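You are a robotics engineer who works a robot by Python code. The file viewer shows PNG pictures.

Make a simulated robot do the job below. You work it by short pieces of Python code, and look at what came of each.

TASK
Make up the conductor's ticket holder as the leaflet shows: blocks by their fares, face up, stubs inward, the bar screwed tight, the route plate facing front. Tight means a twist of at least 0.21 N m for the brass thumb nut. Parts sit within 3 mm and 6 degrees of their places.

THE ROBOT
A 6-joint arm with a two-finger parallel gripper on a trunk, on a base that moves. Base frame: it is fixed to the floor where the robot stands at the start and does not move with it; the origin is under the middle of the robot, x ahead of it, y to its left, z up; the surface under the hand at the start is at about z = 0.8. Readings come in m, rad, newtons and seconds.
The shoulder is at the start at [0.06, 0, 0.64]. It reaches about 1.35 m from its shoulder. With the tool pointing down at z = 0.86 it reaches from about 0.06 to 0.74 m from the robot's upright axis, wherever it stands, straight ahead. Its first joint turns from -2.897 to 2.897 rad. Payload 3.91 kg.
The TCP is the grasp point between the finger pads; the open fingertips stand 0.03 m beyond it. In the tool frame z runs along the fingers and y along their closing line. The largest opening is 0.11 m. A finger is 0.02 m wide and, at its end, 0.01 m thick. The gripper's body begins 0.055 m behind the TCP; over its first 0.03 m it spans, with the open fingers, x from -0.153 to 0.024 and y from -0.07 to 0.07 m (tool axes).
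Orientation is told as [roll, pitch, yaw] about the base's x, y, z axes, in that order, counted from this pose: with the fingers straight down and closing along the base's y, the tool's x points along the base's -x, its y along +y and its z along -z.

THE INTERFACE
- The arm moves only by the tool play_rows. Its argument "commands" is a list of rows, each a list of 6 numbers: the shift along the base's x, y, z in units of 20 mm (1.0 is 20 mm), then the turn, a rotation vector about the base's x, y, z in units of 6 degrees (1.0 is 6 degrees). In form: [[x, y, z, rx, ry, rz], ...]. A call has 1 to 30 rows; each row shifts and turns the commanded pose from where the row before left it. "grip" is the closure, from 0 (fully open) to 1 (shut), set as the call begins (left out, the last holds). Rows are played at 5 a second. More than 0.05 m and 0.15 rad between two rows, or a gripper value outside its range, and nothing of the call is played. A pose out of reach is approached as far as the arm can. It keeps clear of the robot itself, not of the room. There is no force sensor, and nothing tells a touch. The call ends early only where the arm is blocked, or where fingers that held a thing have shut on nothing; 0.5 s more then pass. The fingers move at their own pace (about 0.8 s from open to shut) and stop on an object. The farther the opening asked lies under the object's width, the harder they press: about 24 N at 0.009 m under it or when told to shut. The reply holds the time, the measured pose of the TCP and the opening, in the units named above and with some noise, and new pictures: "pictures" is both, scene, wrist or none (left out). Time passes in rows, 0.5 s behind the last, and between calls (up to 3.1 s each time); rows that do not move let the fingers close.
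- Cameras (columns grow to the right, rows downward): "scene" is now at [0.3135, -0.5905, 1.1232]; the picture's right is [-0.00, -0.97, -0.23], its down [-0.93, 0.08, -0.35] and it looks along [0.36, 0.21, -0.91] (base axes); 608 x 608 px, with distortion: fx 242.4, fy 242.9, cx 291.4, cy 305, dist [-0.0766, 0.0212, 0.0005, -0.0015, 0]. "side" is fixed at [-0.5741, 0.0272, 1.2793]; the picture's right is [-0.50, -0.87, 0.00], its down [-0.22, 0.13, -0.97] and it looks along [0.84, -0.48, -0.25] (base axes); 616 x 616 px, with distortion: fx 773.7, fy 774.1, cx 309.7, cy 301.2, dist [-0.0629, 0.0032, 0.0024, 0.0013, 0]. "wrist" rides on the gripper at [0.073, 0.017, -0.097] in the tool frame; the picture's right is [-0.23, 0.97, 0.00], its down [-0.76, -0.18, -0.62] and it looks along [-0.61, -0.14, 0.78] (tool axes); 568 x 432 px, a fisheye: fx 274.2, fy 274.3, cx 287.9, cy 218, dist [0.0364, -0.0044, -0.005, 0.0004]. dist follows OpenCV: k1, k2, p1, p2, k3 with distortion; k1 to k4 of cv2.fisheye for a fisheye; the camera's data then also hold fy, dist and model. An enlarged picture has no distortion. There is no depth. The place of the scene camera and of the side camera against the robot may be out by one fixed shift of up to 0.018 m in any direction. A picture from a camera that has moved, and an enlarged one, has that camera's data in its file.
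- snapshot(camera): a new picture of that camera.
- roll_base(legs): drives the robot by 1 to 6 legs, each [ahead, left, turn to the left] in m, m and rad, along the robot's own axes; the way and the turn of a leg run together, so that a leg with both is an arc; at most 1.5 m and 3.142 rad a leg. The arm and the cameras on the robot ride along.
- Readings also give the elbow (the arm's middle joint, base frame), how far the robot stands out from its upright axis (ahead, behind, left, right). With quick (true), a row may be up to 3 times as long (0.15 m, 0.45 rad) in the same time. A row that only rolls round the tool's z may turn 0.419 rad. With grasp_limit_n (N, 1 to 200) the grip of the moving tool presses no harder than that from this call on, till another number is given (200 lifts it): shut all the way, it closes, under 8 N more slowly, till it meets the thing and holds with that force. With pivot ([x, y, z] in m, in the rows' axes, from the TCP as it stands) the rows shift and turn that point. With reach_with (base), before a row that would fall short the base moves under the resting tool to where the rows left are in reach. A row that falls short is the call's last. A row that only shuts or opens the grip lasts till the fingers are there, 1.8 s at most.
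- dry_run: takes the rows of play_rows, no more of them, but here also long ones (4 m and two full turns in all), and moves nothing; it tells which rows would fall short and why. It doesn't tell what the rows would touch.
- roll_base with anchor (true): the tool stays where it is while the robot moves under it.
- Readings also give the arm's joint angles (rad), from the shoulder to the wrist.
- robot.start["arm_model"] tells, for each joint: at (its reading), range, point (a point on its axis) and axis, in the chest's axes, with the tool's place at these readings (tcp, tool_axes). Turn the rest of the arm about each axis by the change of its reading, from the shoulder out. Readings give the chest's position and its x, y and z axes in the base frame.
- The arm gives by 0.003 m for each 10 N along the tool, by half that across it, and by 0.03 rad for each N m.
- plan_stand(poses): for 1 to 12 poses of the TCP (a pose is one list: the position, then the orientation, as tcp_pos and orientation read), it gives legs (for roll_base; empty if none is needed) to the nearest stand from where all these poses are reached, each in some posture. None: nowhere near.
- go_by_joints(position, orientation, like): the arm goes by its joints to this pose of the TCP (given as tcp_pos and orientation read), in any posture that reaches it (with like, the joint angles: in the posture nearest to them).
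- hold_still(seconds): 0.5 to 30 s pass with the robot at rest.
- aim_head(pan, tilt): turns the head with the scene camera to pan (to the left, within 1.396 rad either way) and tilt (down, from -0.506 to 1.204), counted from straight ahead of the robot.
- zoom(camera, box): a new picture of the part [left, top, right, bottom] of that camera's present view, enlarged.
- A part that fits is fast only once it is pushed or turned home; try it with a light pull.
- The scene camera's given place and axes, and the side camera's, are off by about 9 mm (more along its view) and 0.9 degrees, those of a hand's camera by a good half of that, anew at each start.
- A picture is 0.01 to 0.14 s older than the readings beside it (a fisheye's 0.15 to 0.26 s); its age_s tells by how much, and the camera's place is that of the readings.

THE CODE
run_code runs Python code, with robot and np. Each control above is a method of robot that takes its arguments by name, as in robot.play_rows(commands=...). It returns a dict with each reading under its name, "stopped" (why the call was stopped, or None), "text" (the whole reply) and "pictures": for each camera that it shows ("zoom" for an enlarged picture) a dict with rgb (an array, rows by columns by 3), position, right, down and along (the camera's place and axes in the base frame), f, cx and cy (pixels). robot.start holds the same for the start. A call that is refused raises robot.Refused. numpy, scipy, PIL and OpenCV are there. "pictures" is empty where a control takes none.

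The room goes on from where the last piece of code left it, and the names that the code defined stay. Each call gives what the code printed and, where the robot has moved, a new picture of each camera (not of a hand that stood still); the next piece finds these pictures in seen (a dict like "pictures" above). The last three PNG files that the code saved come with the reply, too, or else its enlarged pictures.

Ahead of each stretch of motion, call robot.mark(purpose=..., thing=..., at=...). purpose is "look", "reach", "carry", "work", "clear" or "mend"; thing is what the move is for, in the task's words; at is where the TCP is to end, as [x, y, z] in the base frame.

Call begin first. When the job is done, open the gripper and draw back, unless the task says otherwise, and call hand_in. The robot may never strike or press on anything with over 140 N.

Request:
begin()

```text
The code runs in /workdir/runs/start0.
t: 0.0
tcp_pos: [0.1614, -0.6141, 1.0938]
orientation: [-0.002, -0.001, -0.001]
opening: 0.1102
joint angles: [1.408, 0.047, 0.0, 1.477, 0.0, 1.614, -1.407]
elbow: [0.0706, -0.0744, 1.2302]
robot x, y, heading: [0.0019, 0.0031, 0.002]
stands out: [0.317, 0.305, 0.305, 0.684]
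chest position: [0.0601, -0.0024, 0.6401]
chest axes: [[1.0, 0.0, -0.0013], [0.0, 1.0, 0.0023], [0.0013, -0.0023, 1.0]]
head pan, tilt: [0.229, -0.365]
at 0 s; pictures: scene, wrist, side
```

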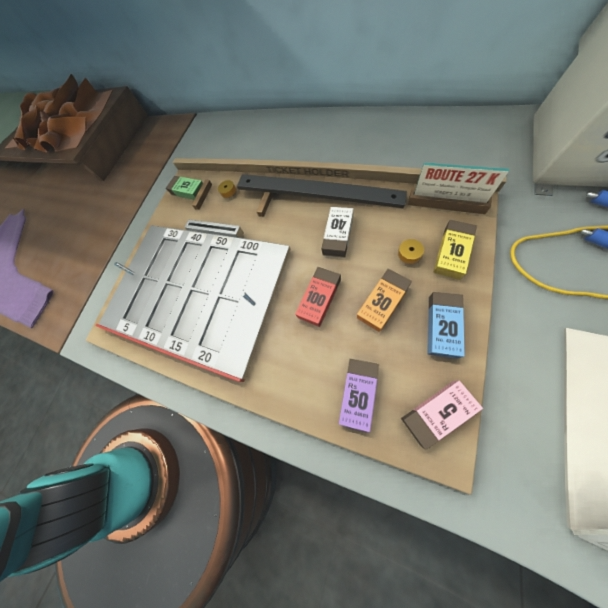

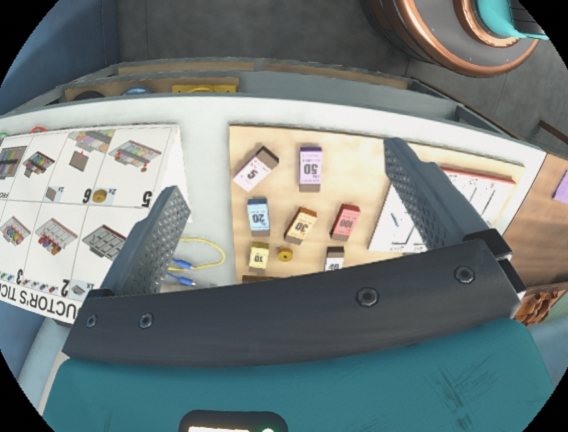

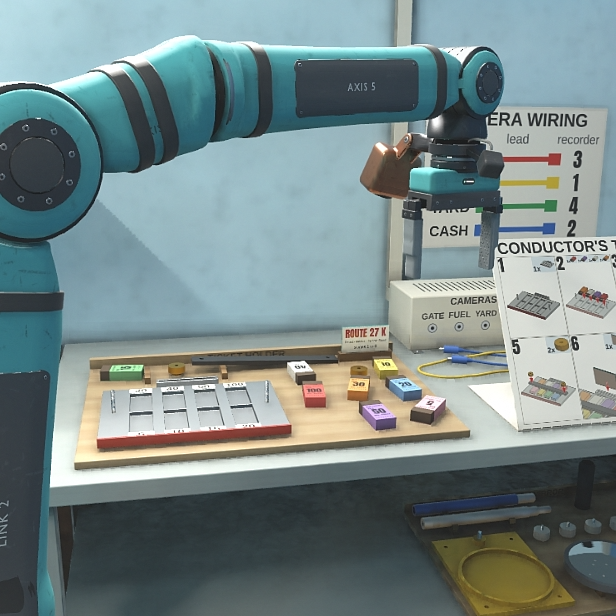

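```python
import json
for k,v in robot.start.items():
    if k!='pictures': print(k, v)
for c,p in robot.start['pictures'].items():
    print(c, {k:(v if k!='rgb' else v.shape) for k,v in p.items()})
print([m for m in dir(robot) if not m.startswith('_')])
z=robot.zoom(camera='side', box=[480,230,616,440])
z=robot.zoom(camera='wrist', box=[0,110,200,330])
```

```text
stopped None
text t: 0.0
tcp_pos: [0.1614, -0.6141, 1.0938]
orientation: [-0.002, -0.001, -0.001]
opening: 0.1102
joint angles: [1.408, 0.047, 0.0, 1.477, 0.0, 1.614, -1.407]
elbow: [0.0706, -0.0744, 1.2302]
robot x, y, heading: [0.0019, 0.0031, 0.002]
stands out: [0.317, 0.305, 0.305, 0.684]
chest position: [0.0601, -0.0024, 0.6401]
chest axes: [[1.0, 0.0, -0.0013], [0.0, 1.0, 0.0023], [0.0013, -0.0023, 1.0]]
head pan, tilt: [0.229, -0.365]
t 0.0
tcp_pos [0.1614, -0.6141, 1.0938]
orientation [-0.002, -0.001, -0.001]
opening 0.1102
joint angles [1.408, 0.047, 0.0, 1.477, 0.0, 1.614, -1.407]
elbow [0.0706, -0.0744, 1.2302]
robot x, y, heading [0.0019, 0.0031, 0.002]
stands out [0.317, 0.305, 0.305, 0.684]
chest position [0.0601, -0.0024, 0.6401]
chest axes [[1.0, 0.0, -0.0013], [0.0, 1.0, 0.0023], [0.0013, -0.0023, 1.0]]
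head pan, tilt [0.229, -0.365]
arm_model {'at': [1.40813, 0.04782, 0.0, 1.47637, 0.0007, 1.61391, -1.40726], 'range': [[-2.86234, 2.86234], [-1.46608, 2.05949], [0.0, 0.0], [0.03491, 2.56563], [-2.86234, 2.86234], [-2.00713, 2.00713], [-3.00197, 3.00197]], 'point': [[-0.0007, 0.0011, -0.1494], [-0.0008, 0.0015, 0.0006], [0.0003, -0.0065, 0.1783], [0.0104, -0.0708, 0.5907], [0.0384, -0.2411, 0.6454], [0.0986, -0.6079, 0.6636], [0.0987, -0.6082, 0.5937]], 'axis': [[0.0013, -0.0023, -1.0], [0.9868, 0.162, 0.0009], [0.0, 0.0, 0.0], [0.9868, 0.162, 0.0009], [0.1618, -0.9856, 0.0489], [0.9868, 0.1621, 0.0016], [0.0026, -0.0054, -1.0]], 'slides': [False, False, False, False, False, False, False], 'tcp': [0.0991, -0.609, 0.4587], 'tool_axes': [[-1.0, 0.0007, -0.0026], [0.0007, 1.0, -0.0054], [0.0026, -0.0054, -1.0]]}
scene {'position': array([ 0.3135, -0.5905,  1.1232]), 'right': array([-7.000e-04, -9.743e-01, -2.254e-01]), 'down': array([-0.934 ,  0.0812, -0.3478]), 'along': array([ 0.3571,  0.2103, -0.9101]), 'f': 242.4, 'cx': 291.4, 'cy': 305.0, 'fy': 242.9, 'dist': array([-0.0766,  0.0212,  0.0005, -0.0015,  0.    ]), 'model': 'radial', 'age_s': 0.08, 'rgb': (608, 608, 3)}
wrist {'position': array([ 0.0898, -0.5967,  1.191 ]), 'right': array([ 0.2266,  0.974 , -0.0019]), 'down': array([ 0.7624, -0.1762,  0.6227]), 'along': array([ 0.6061, -0.1425, -0.7825]), 'f': 274.2, 'cx': 287.9, 'cy': 218.0, 'fy': 274.3, 'dist': array([ 0.0364, -0.0044, -0.005 ,  0.0004]), 'model': 'fisheye', 'age_s': 0.196, 'rgb': (432, 568, 3)}
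side {'position': array([-0.5741,  0.0272,  1.2793]), 'right': array([-0.4952, -0.8688,  0.    ]), 'down': array([-0.2196,  0.1252, -0.9675]), 'along': array([ 0.8405, -0.4791, -0.2528]), 'f': 773.7, 'cx': 309.7, 'cy': 301.2, 'fy': 774.1, 'dist': array([-0.0629,  0.0032,  0.0024,  0.0013,  0.    ]), 'model': 'radial', 'age_s': 0.069, 'rgb': (616, 616, 3)}
['Refused', 'start']
at 0 s; pictures: 002_zoom.png, 003_zoom.png
```

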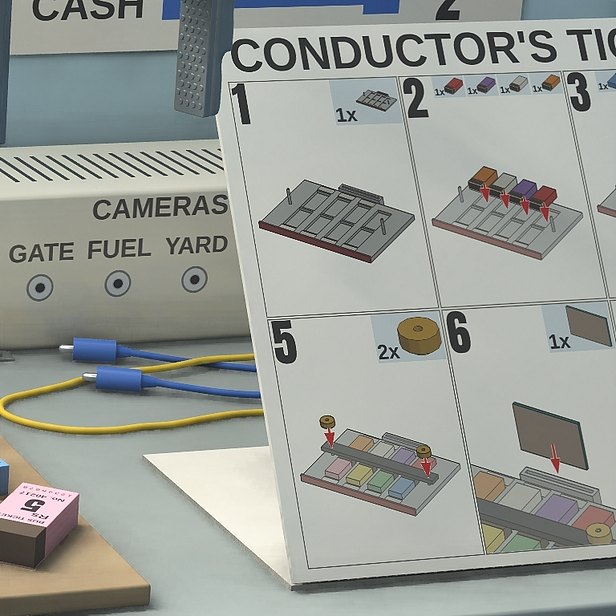

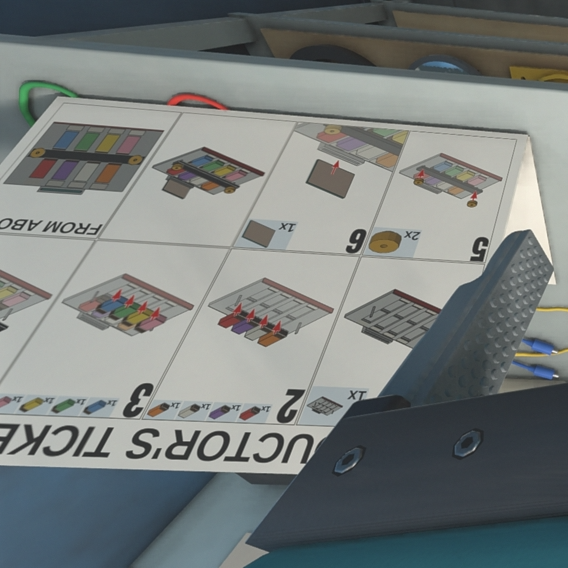

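```python
from PIL import Image
import cv2
def sv(name, rgb): Image.fromarray(np.ascontiguousarray(rgb)).save(name)
def zm(cam, box, name=None, rot=0):
    r=robot.zoom(camera=cam, box=box); p=r['pictures']['zoom']
    if name:
        im=p['rgb']
        if rot: im=np.rot90(im,rot)
        sv(name, cv2.resize(np.ascontiguousarray(im),None,fx=1.6,fy=1.6,interpolation=cv2.INTER_CUBIC))
    return p
p=zm('wrist',[0,135,70,205],'a.png',2)
p=zm('wrist',[0,195,80,275],'b.png',2)
p=zm('side',[500,330,616,430],'c.png')
print({k:(v if k!='rgb' else v.shape) for k,v in p.items()})
```

```text
{'position': array([-0.5741,  0.0272,  1.2793]), 'right': array([-0.4952, -0.8688,  0.    ]), 'down': array([-0.2196,  0.1252, -0.9675]), 'along': array([ 0.8405, -0.4791, -0.2528]), 'f': 4028.9, 'cx': -994.0, 'cy': -104.6, 'age_s': 0.069, 'rgb': (616, 616, 3)}
at 0 s; pictures: a.png, b.png, c.png
```

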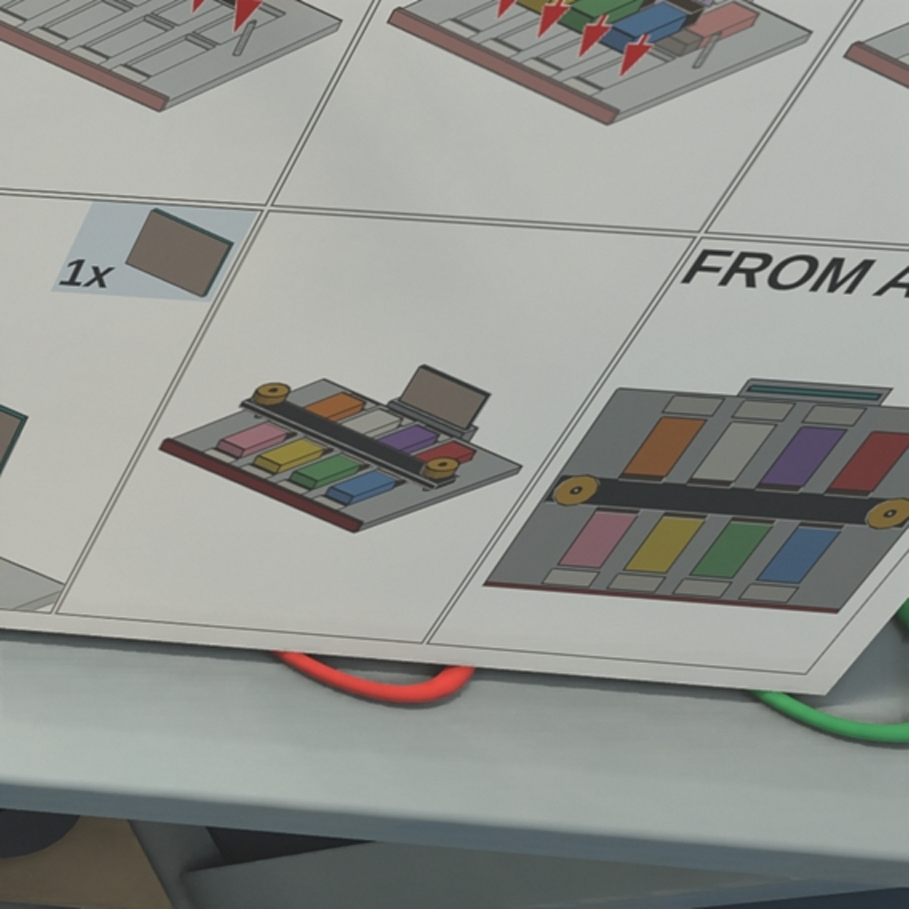

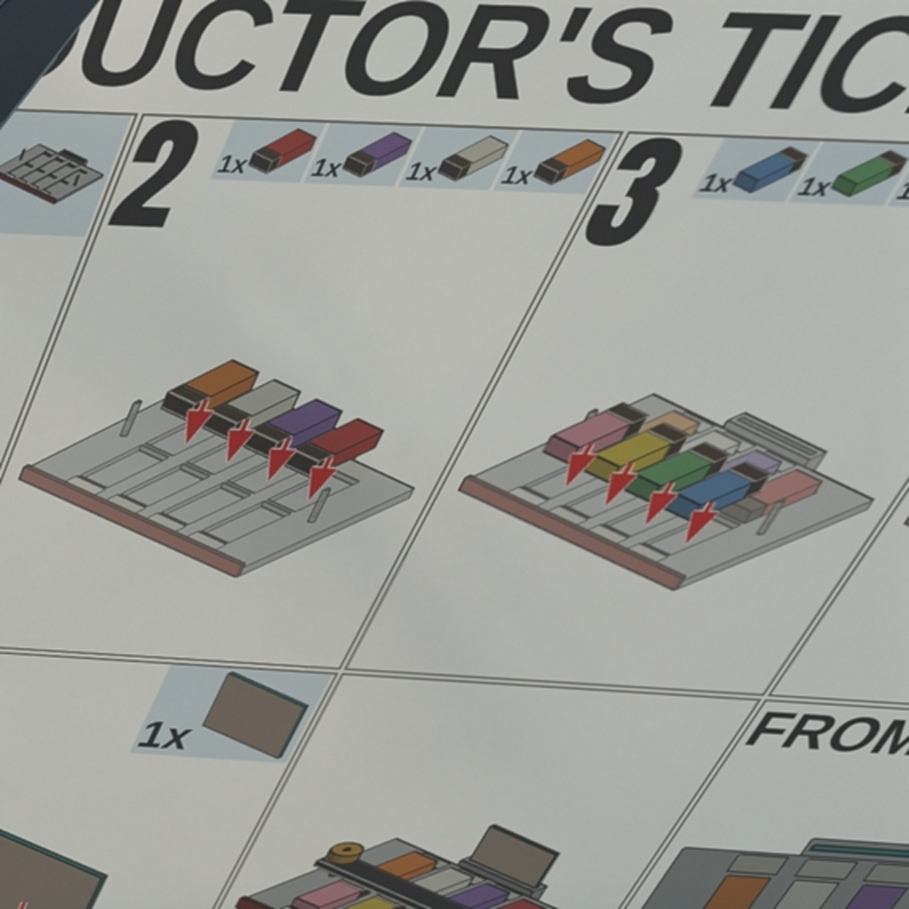

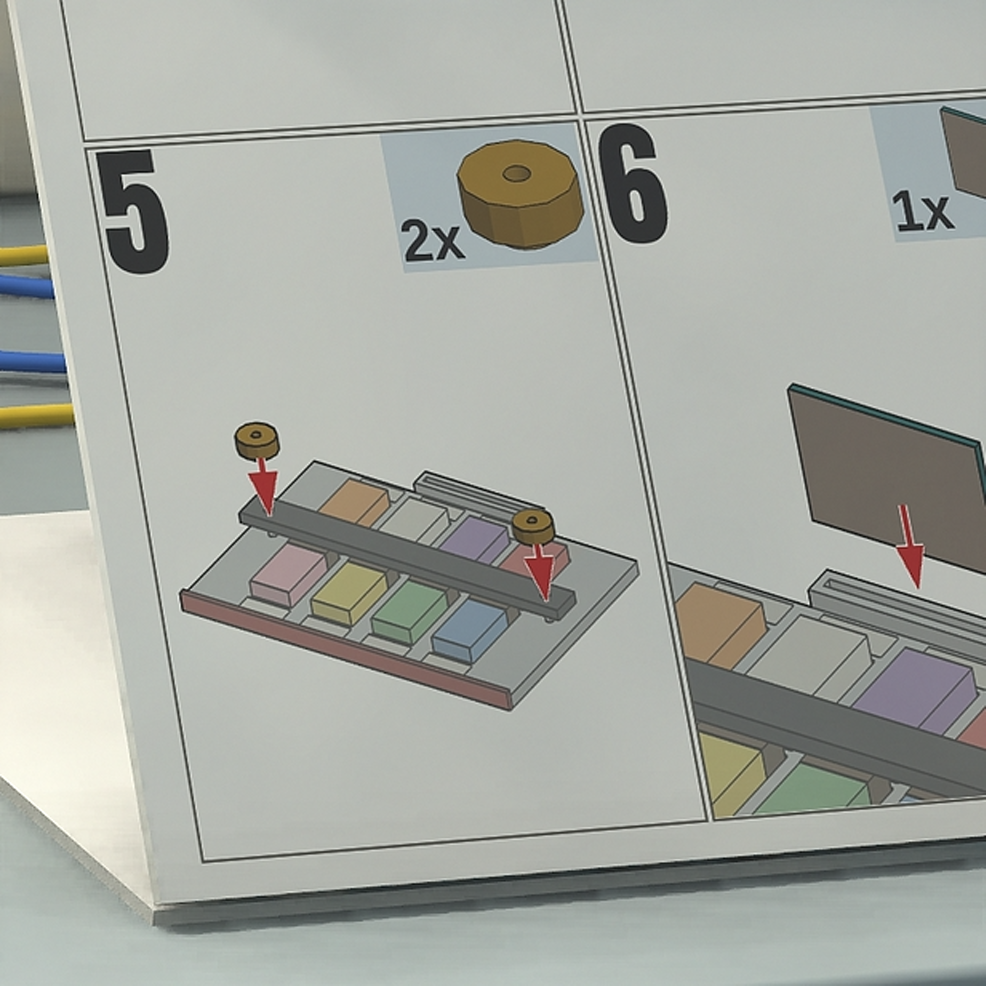

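```python
Z={}
Z['s_holder']=zm('scene',[85,195,305,415],'a.png')
Z['s_back']=zm('scene',[150,130,300,280],'b.png')
Z['s_blocks']=zm('scene',[280,150,520,390],'c.png')
```

```text
at 0 s; pictures: a.png, b.png, c.png
```

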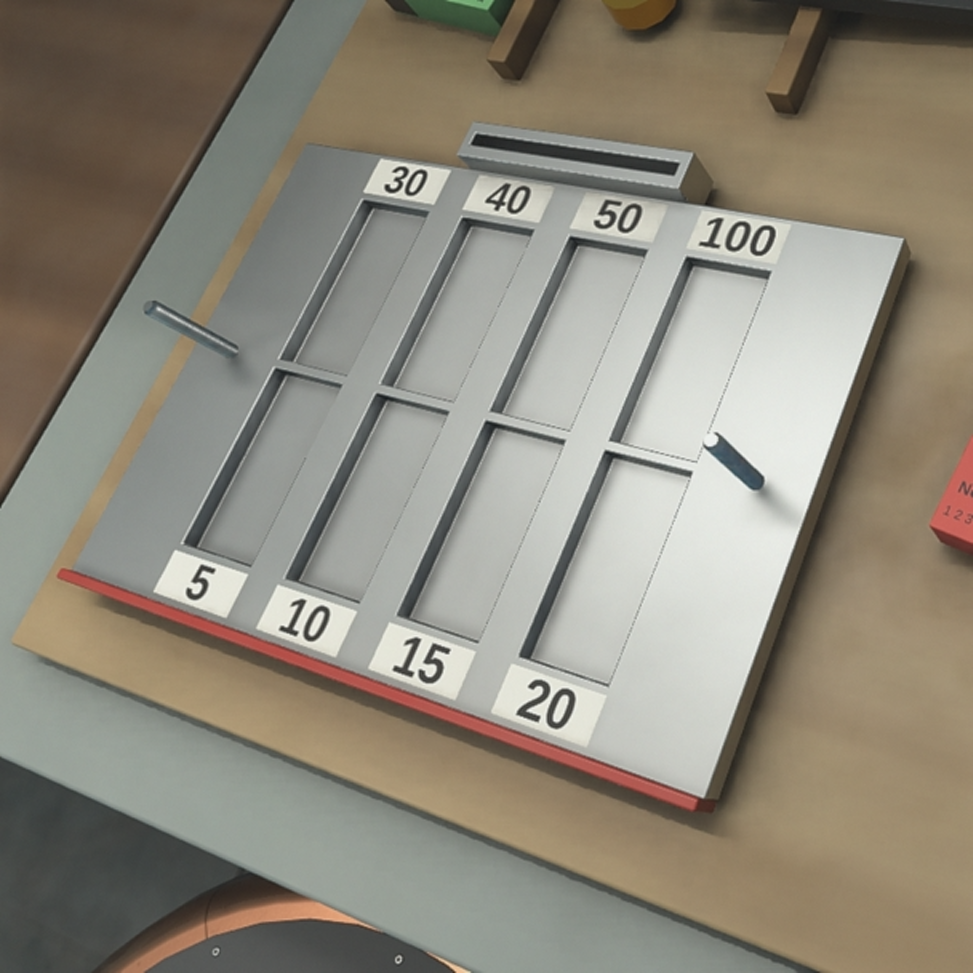

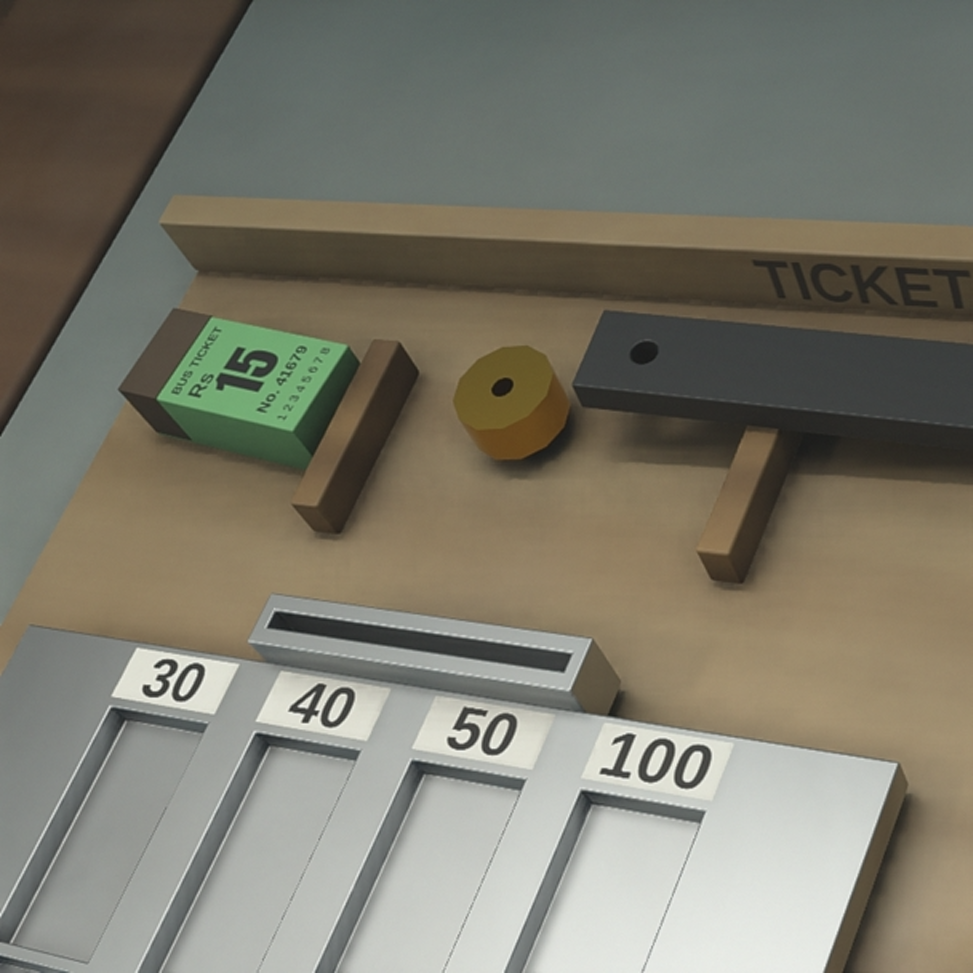

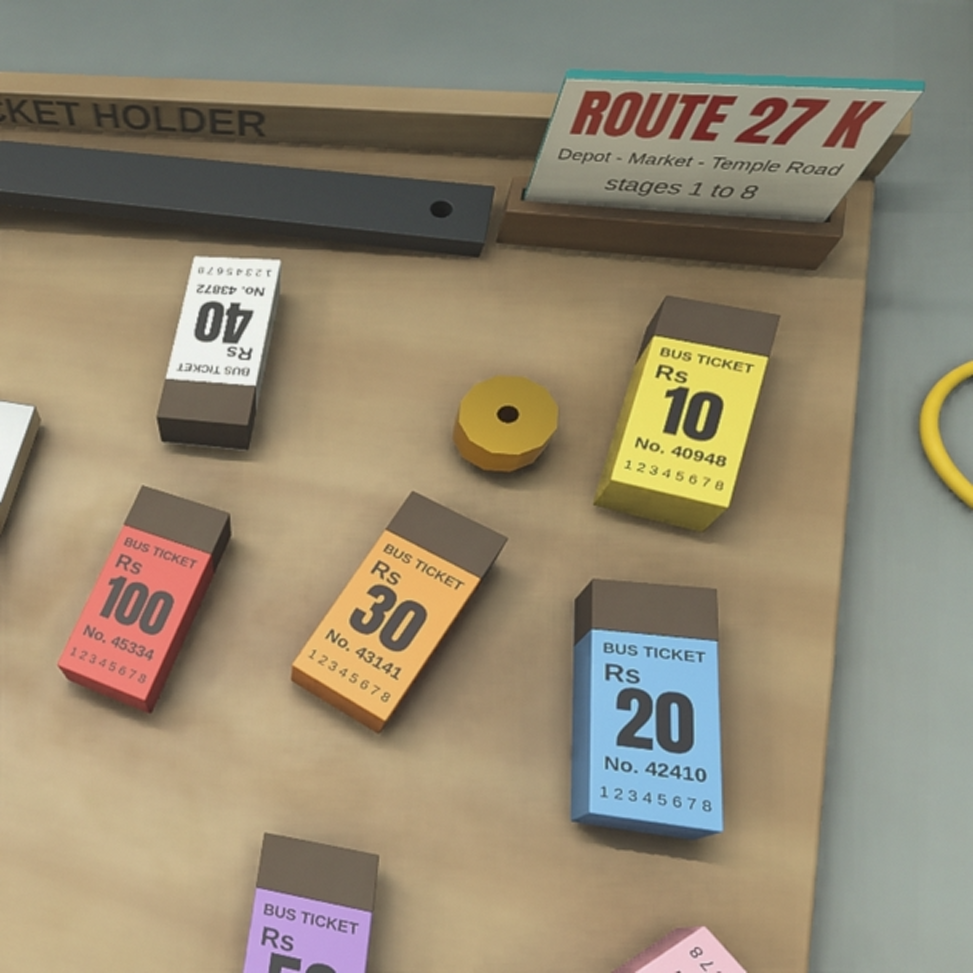

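```python
Z['d_holder']=zm('side',[85,310,305,530],'a.png')
Z['d_back']=zm('side',[90,325,210,445],'b.png')
Z['d_blocks']=zm('side',[280,300,460,480],'c.png')
```

```text
at 0 s; pictures: a.png, b.png, c.png
```

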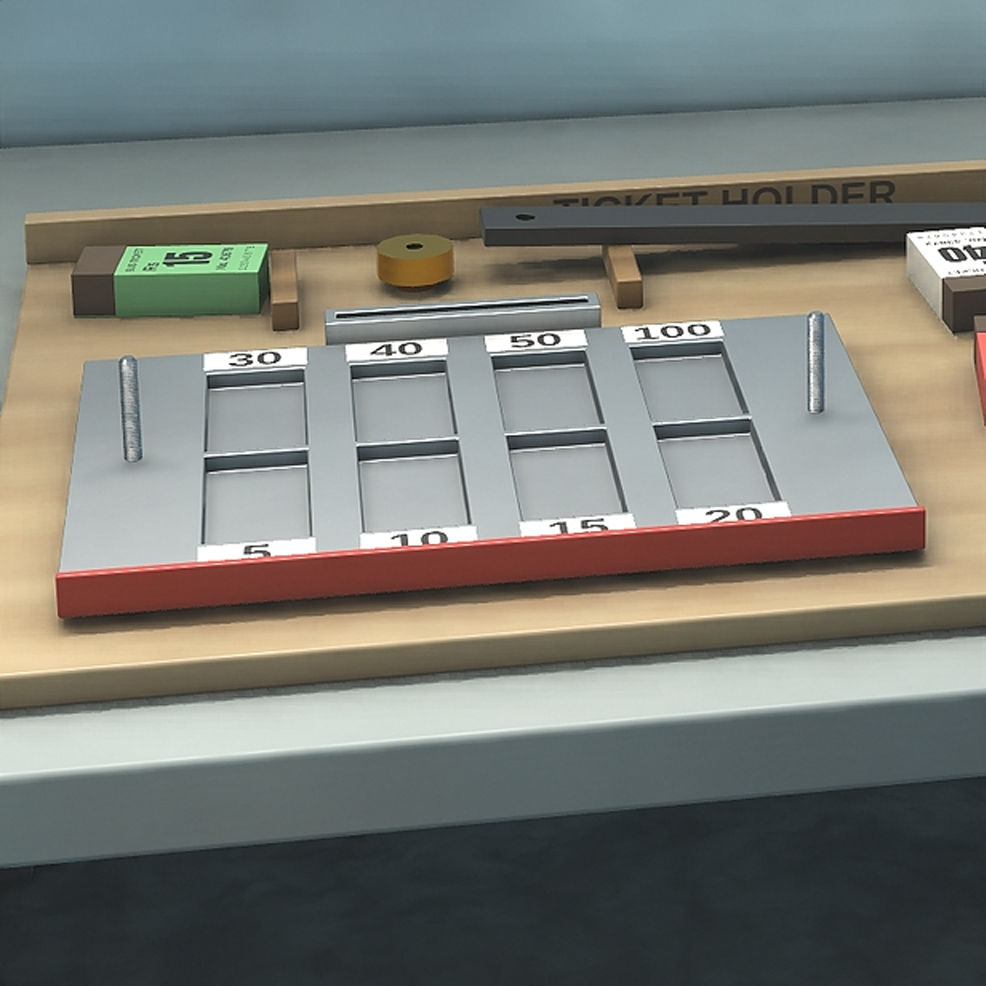

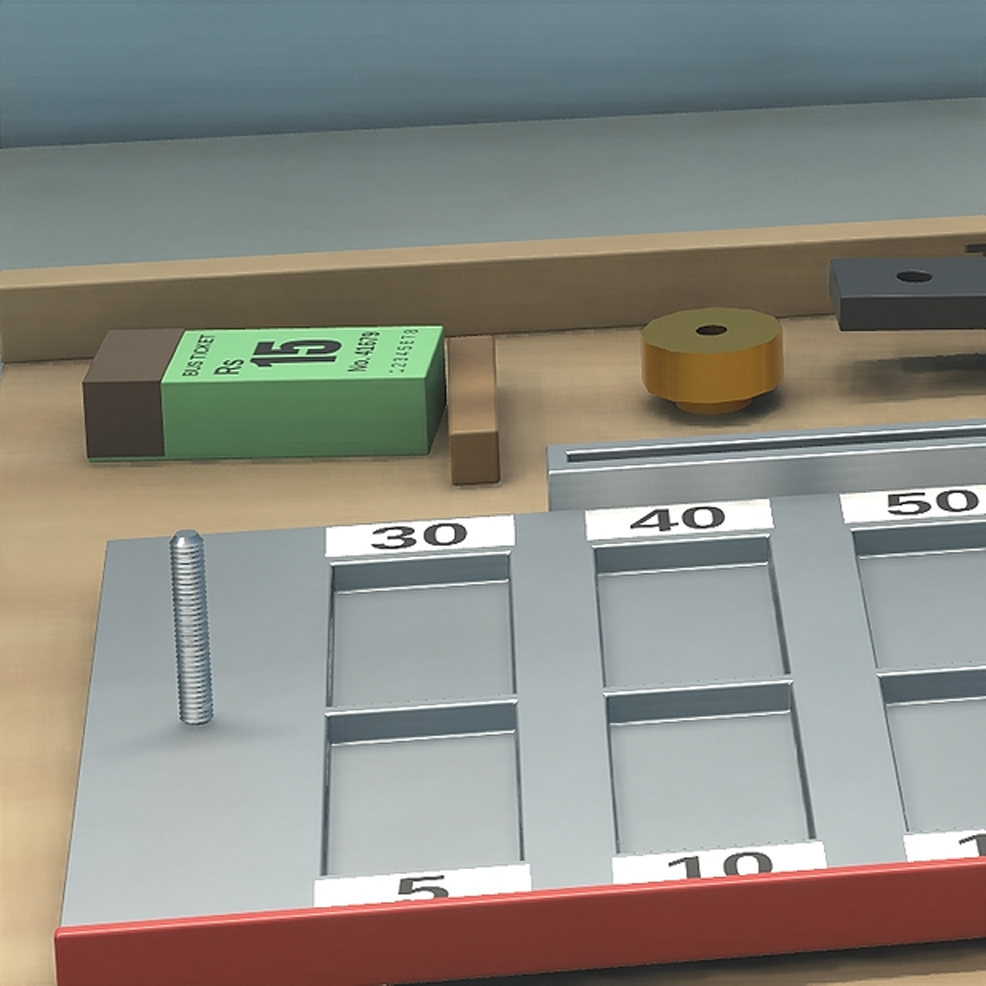

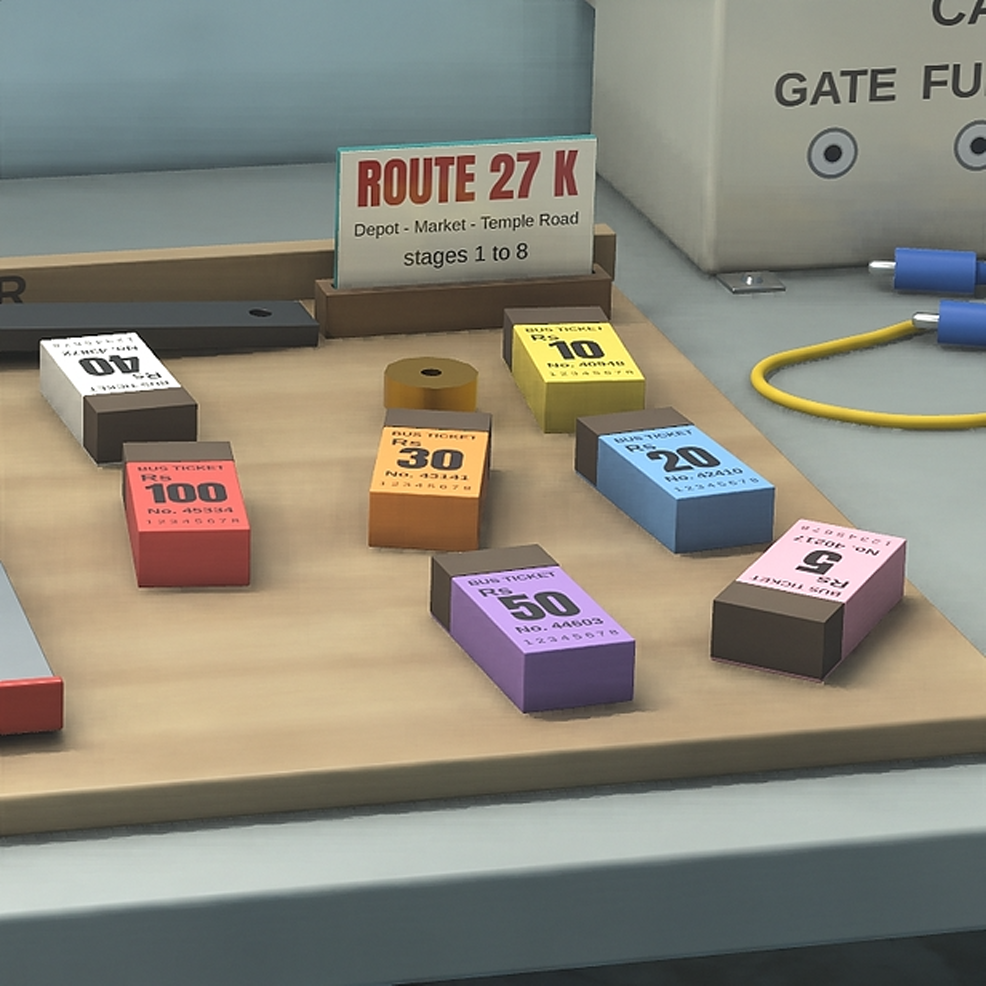

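```python
import time
from scipy.spatial.transform import Rotation as Rot
from scipy.optimize import least_squares
np.set_printoptions(precision=4, suppress=True, linewidth=160)
def camR(p): 
    M=np.stack([p['right'],p['down'],p['along']],1); u,s,vt=np.linalg.svd(M); return u@vt
def ray0(p,uv,s=1.6):
    u=(uv[0]+.5)/s-.5; v=(uv[1]+.5)/s-.5
    d=camR(p)@np.array([(u-p['cx'])/p['f'],(v-p['cy'])/p['f'],1]); return np.array(p['position']),d/np.linalg.norm(d)
def tri(rays):
    A=np.zeros((3,3));b=np.zeros(3)
    for o,d in rays:
        M=np.eye(3)-np.outer(d,d);A+=M;b+=M@o
    X=np.linalg.solve(A,b)
    return X,[np.linalg.norm(np.cross(X-o,d)) for o,d in rays]
for n,a,b in [('BL',(305,144),(85,362)),('BR',(906,238),(833,313)),('FL',(58,575),(57,577)),('FR',(699,810),(925,511)),('studLtop',(151,307),(127,358)),('studLbase',(234,352),(133,458)),('studRtop',(712,439),(815,314)),('studRbase',(757,483),(816,410))]:
    print(n,*tri([ray0(Z['s_holder'],a),ray0(Z['d_holder'],b)]))
for n,a,b in [('red1',(142,486),(122,443)),('red2',(230,514),(230,442)),('red3',(146,697),(250,530)),('red4',(58,665),(137,532)),('plateTL',(566,75),(339,150)),('plateTR',(924,86),(596,138)),('nutR',(508,414),(431,372)),('barholeR',(441,209),(259,313))]:
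    print(n,*tri([ray0(Z['s_blocks'],a),ray0(Z['d_blocks'],b)]))
for n,a,b in [('nutL',(502,386),(711,329)),('barholeL',(644,352),(914,276))]:
    print(n,*tri([ray0(Z['s_back'],a),ray0(Z['d_back'],b)]))
t=time.time()
Z['w_all']=zm('wrist',[220,130,380,290],'a.png')
print(time.time()-t,{k:(v if k!='rgb' else v.shape) for k,v in Z['w_all'].items()})
Z['d_grip']=zm('side',[345,110,525,290],'b.png')
r=robot.snapshot(camera='scene'); print(r['text']); print(r.keys())
```

```text
BL [ 0.6055 -0.2573  0.8306] [np.float64(0.005981174514528791), np.float64(0.005981174514528846)]
BR [ 0.5245 -0.5205  0.8233] [np.float64(0.0028255616216631752), np.float64(0.002825561621663022)]
FL [ 0.4167 -0.1981  0.8342] [np.float64(0.004918882952075455), np.float64(0.00491888295207552)]
FR [ 0.3313 -0.4574  0.8284] [np.float64(0.0010418326278671755), np.float64(0.001041832627867084)]
studLtop [ 0.5061 -0.2475  0.8665] [np.float64(0.004936399261222722), np.float64(0.004936399261222957)]
studLbase [ 0.5069 -0.2472  0.8302] [np.float64(0.004822623266194492), np.float64(0.004822623266194534)]
studRtop [ 0.4355 -0.4692  0.8611] [np.float64(0.0025199652639645576), np.float64(0.0025199652639646534)]
studRbase [ 0.4352 -0.4693  0.8251] [np.float64(0.0020212253483316432), np.float64(0.002021225348331522)]
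red1 [ 0.4829 -0.56    0.8267] [np.float64(0.000912661820956276), np.float64(0.0009126618209562051)]
red2 [ 0.4686 -0.5903  0.8258] [np.float64(0.0002789569350246031), np.float64(0.00027895693502451177)]
red3 [ 0.4025 -0.5578  0.8264] [np.float64(0.0004415249878701404), np.float64(0.000441524987870165)]
red4 [ 0.4158 -0.5278  0.8273] [np.float64(0.0006309483306495959), np.float64(0.0006309483306496443)]
plateTL [ 0.6019 -0.7134  0.8657] [np.float64(0.0006994541183955881), np.float64(0.0006994541183957659)]
plateTR [ 0.5708 -0.8036  0.8657] [np.float64(0.004569057668588336), np.float64(0.004569057668588274)]
nutR [ 0.4998 -0.6865  0.8214] [np.float64(0.001862699864241308), np.float64(0.0018626998642412736)]
barholeR [ 0.6035 -0.6824  0.8116] [np.float64(0.00047280959236556207), np.float64(0.0004728095923656123)]
nutL [ 0.664  -0.4043  0.8307] [np.float64(0.005326077817663338), np.float64(0.0053260778176634745)]
barholeL [ 0.6606 -0.4502  0.8356] [np.float64(0.004917658309128562), np.float64(0.004917658309128633)]
1.6413025856018066 {'position': array([ 0.0898, -0.5967,  1.191 ]), 'right': array([ 0.2266,  0.974 , -0.0019]), 'down': array([ 0.7624, -0.1762,  0.6227]), 'along': array([ 0.6061, -0.1425, -0.7825]), 'f': 915.1, 'cx': 238.8, 'cy': 313.6, 'age_s': 0.196, 'rgb': (568, 568, 3)}
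taken
dict_keys(['stopped', 'text', 'taken', 'pictures'])
at 0 s; pictures: a.png, b.png
```

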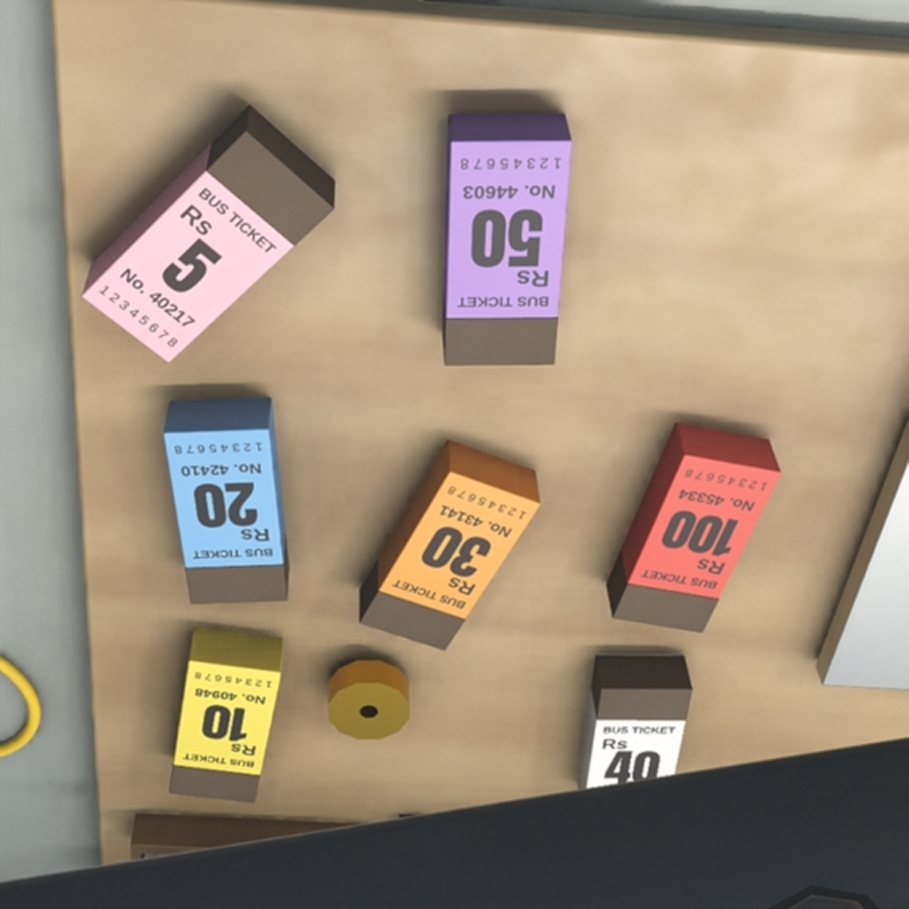

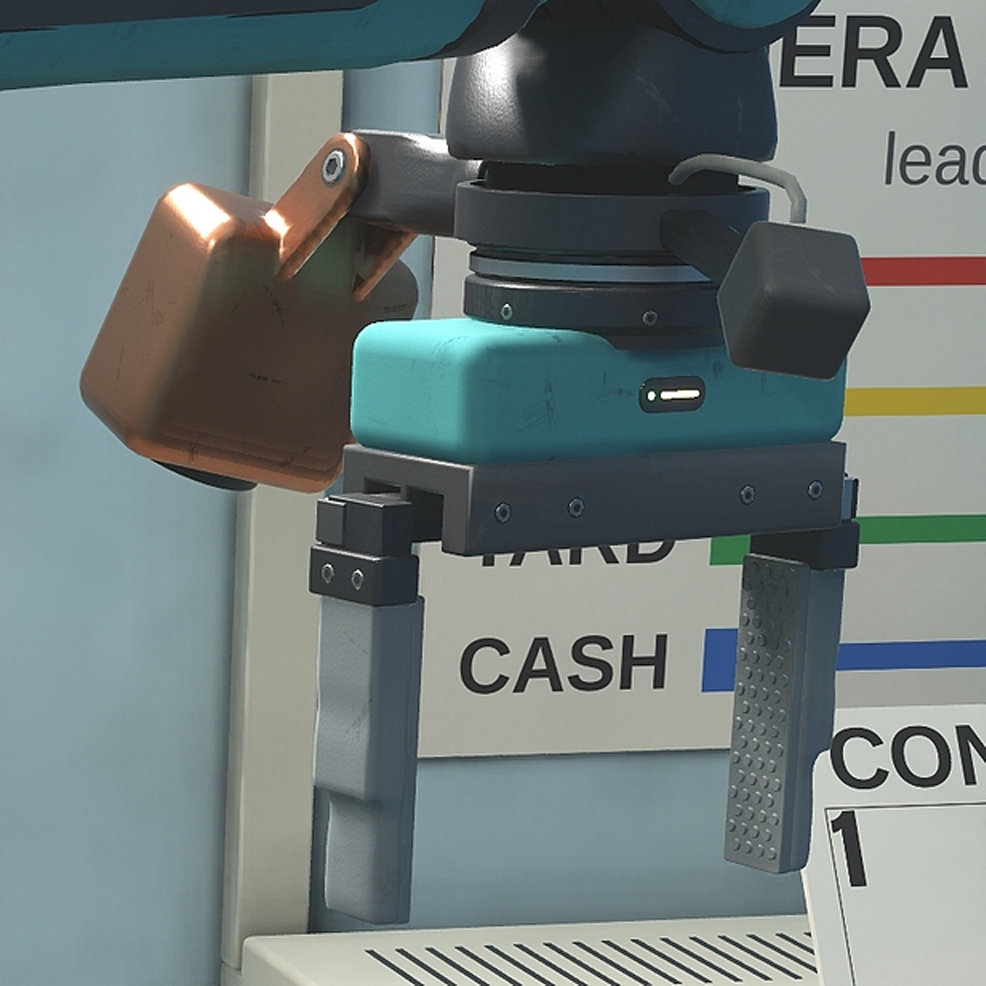

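```python
src = r'''
import numpy as np, cv2, pickle
from scipy.spatial.transform import Rotation as Rot
INTR={c:{k:robot.start['pictures'][c][k] for k in ('f','fy','cx','cy','dist','model')} for c in ('scene','wrist','side')}
SIZE={'scene':(608,608),'wrist':(568,432),'side':(616,616)}
CAL={c:np.zeros(6) for c in SIZE}   # camera-frame shift, rotvec
def pose(view,cal=None):
    d=(cal or CAL)[view['cam']]
    R=view['R']; t=view['t']
    if 'fix' in view:
        f=view['fix']; Q=Rot.from_rotvec(f[3:6]).as_matrix(); t=f[6:9]+Q@(t-f[6:9])+f[:3]; R=Q@R
    return R@Rot.from_rotvec(d[3:]).as_matrix(), t+R@d[:3]
def tocam(view,X):
    R,t=pose(view); return (np.asarray(X,float)-t)@R
def norm(view,X):
    Y=tocam(view,X); return Y[...,:2]/Y[...,2:3]
def rawpx(cam,n):
    I=INTR[cam]; x,y=n[...,0],n[...,1]; k=I['dist']; r2=x*x+y*y
    if I['model']=='fisheye':
        r=np.sqrt(r2)+1e-12; th=np.arctan(r); s=th*(1+k[0]*th**2+k[1]*th**4+k[2]*th**6+k[3]*th**8)/r; xd,yd=x*s,y*s
    else:
        s=1+k[0]*r2+k[1]*r2**2+k[4]*r2**3
        xd=x*s+2*k[2]*x*y+k[3]*(r2+2*x*x); yd=y*s+k[2]*(r2+2*y*y)+2*k[3]*x*y
    return np.stack([I['f']*xd+I['cx'],I['fy']*yd+I['cy']],-1)
def newview(cam):
    p=robot.snapshot(camera=cam)['pictures'][cam]
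    return dict(cam=cam,R=camR(p),t=np.array(p['position'],float),raw=p['rgb'],tiles=[])
def tile(view,box):
    W,H=SIZE[view['cam']]; box=[int(round(b)) for b in box]
    w=box[2]-box[0]; h=box[3]-box[1]
    l=min(max(box[0],0),W-w); t=min(max(box[1],0),H-h)
    p=robot.zoom(camera=view['cam'],box=[l,t,l+w,t+h])['pictures']['zoom']
    T=dict(rgb=p['rgb'],f=p['f'],cx=p['cx'],cy=p['cy'],Q=view['R'].T@camR(p))
    view['tiles'].append(T); return T
def tiles(view,box,s=96,ov=12):
    W,H=SIZE[view['cam']]
    l,t,r,b=max(box[0],0),max(box[1],0),min(box[2],W),min(box[3],H)
    if r<=l or b<=t: return
    def sp(a,b):
        if b-a<=s: return [(a+b-s)/2]
        n=int(np.ceil((b-a-s)/(s-ov)))+1; return np.linspace(a,b-s,n)
    for y in sp(t,b):
        for x in sp(l,r): tile(view,[x,y,x+s,y+s])
def cover(view,X,m=4,s=96):
    px=rawpx(view['cam'],norm(view,np.asarray(X).reshape(-1,3)))
    tiles(view,[*(px.min(0)-m),*(px.max(0)+m)],s)
def sample_dir(view,Y,raw=True):
    n=Y[...,:2]/Y[...,2:3]
    out=np.zeros(Y.shape[:2]+(3,),np.uint8); best=np.zeros(Y.shape[:2])
    if raw:
        px=rawpx(view['cam'],n).astype(np.float32); out=cv2.remap(view['raw'],px[...,0],px[...,1],cv2.INTER_CUBIC)
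    for T in view['tiles']:
        if np.abs(T['Q']-np.eye(3)).max()>2e-3:
            Yt=Y@T['Q']; nn=Yt[...,:2]/Yt[...,2:3]
        else: nn=n
        u=(nn[...,0]*T['f']+T['cx']).astype(np.float32); v=(nn[...,1]*T['f']+T['cy']).astype(np.float32)
        H,W=T['rgb'].shape[:2]
        m=np.minimum(np.minimum(u,W-1-u),np.minimum(v,H-1-v))-1
        m=np.where(m>0,m+T['f']*0.0,0)
        sel=m>best
        if sel.any():
            im=cv2.remap(T['rgb'],u,v,cv2.INTER_CUBIC); out[sel]=im[sel]; best[sel]=m[sel]
    return out,best>0
def sample(view,X,raw=True): return sample_dir(view,tocam(view,X),raw)
def grid(c,ex,ey,w,h,res):
    nx=int(round(w/res))|1; ny=int(round(h/res))|1
    a=(np.arange(nx)-nx//2)*res; b=(np.arange(ny)-ny//2)*res
    return np.asarray(c,float)+a[None,:,None]*np.asarray(ex,float)+b[:,None,None]*np.asarray(ey,float)
def axes(yaw): return np.array([np.cos(yaw),np.sin(yaw),0]),np.array([-np.sin(yaw),np.cos(yaw),0])
def ortho(view,c,yaw,w,h,res,raw=True):
    # picture up = direction yaw, picture left = its left
    u,v=axes(yaw); return sample(view,grid(c,-v,-u,w,h,res),raw)
def ray(view,n):
    R,t=pose(view); d=R@np.array([n[0],n[1],1.]); return t,d/np.linalg.norm(d)
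def onz(view,n,z):
    o,d=ray(view,n); return o+d*(z-o[2])/d[2]
'''
exec(src)
V0={c:newview(c) for c in SIZE}
t=time.time()
tiles(V0['scene'],[85,150,515,495]); tiles(V0['side'],[70,315,480,475]); tiles(V0['wrist'],[130,115,535,290])
tiles(V0['side'],[395,190,505,286])
print(time.time()-t)
for c,n in zip(('scene','wrist','side'),'abc'):
    sv(n+'.png',ortho(V0[c],[0.48,-0.5,0.825],0,0.72,0.56,0.0006)[0])
```

```text
32.111581802368164
at 0 s; pictures: a.png, b.png, c.png
```

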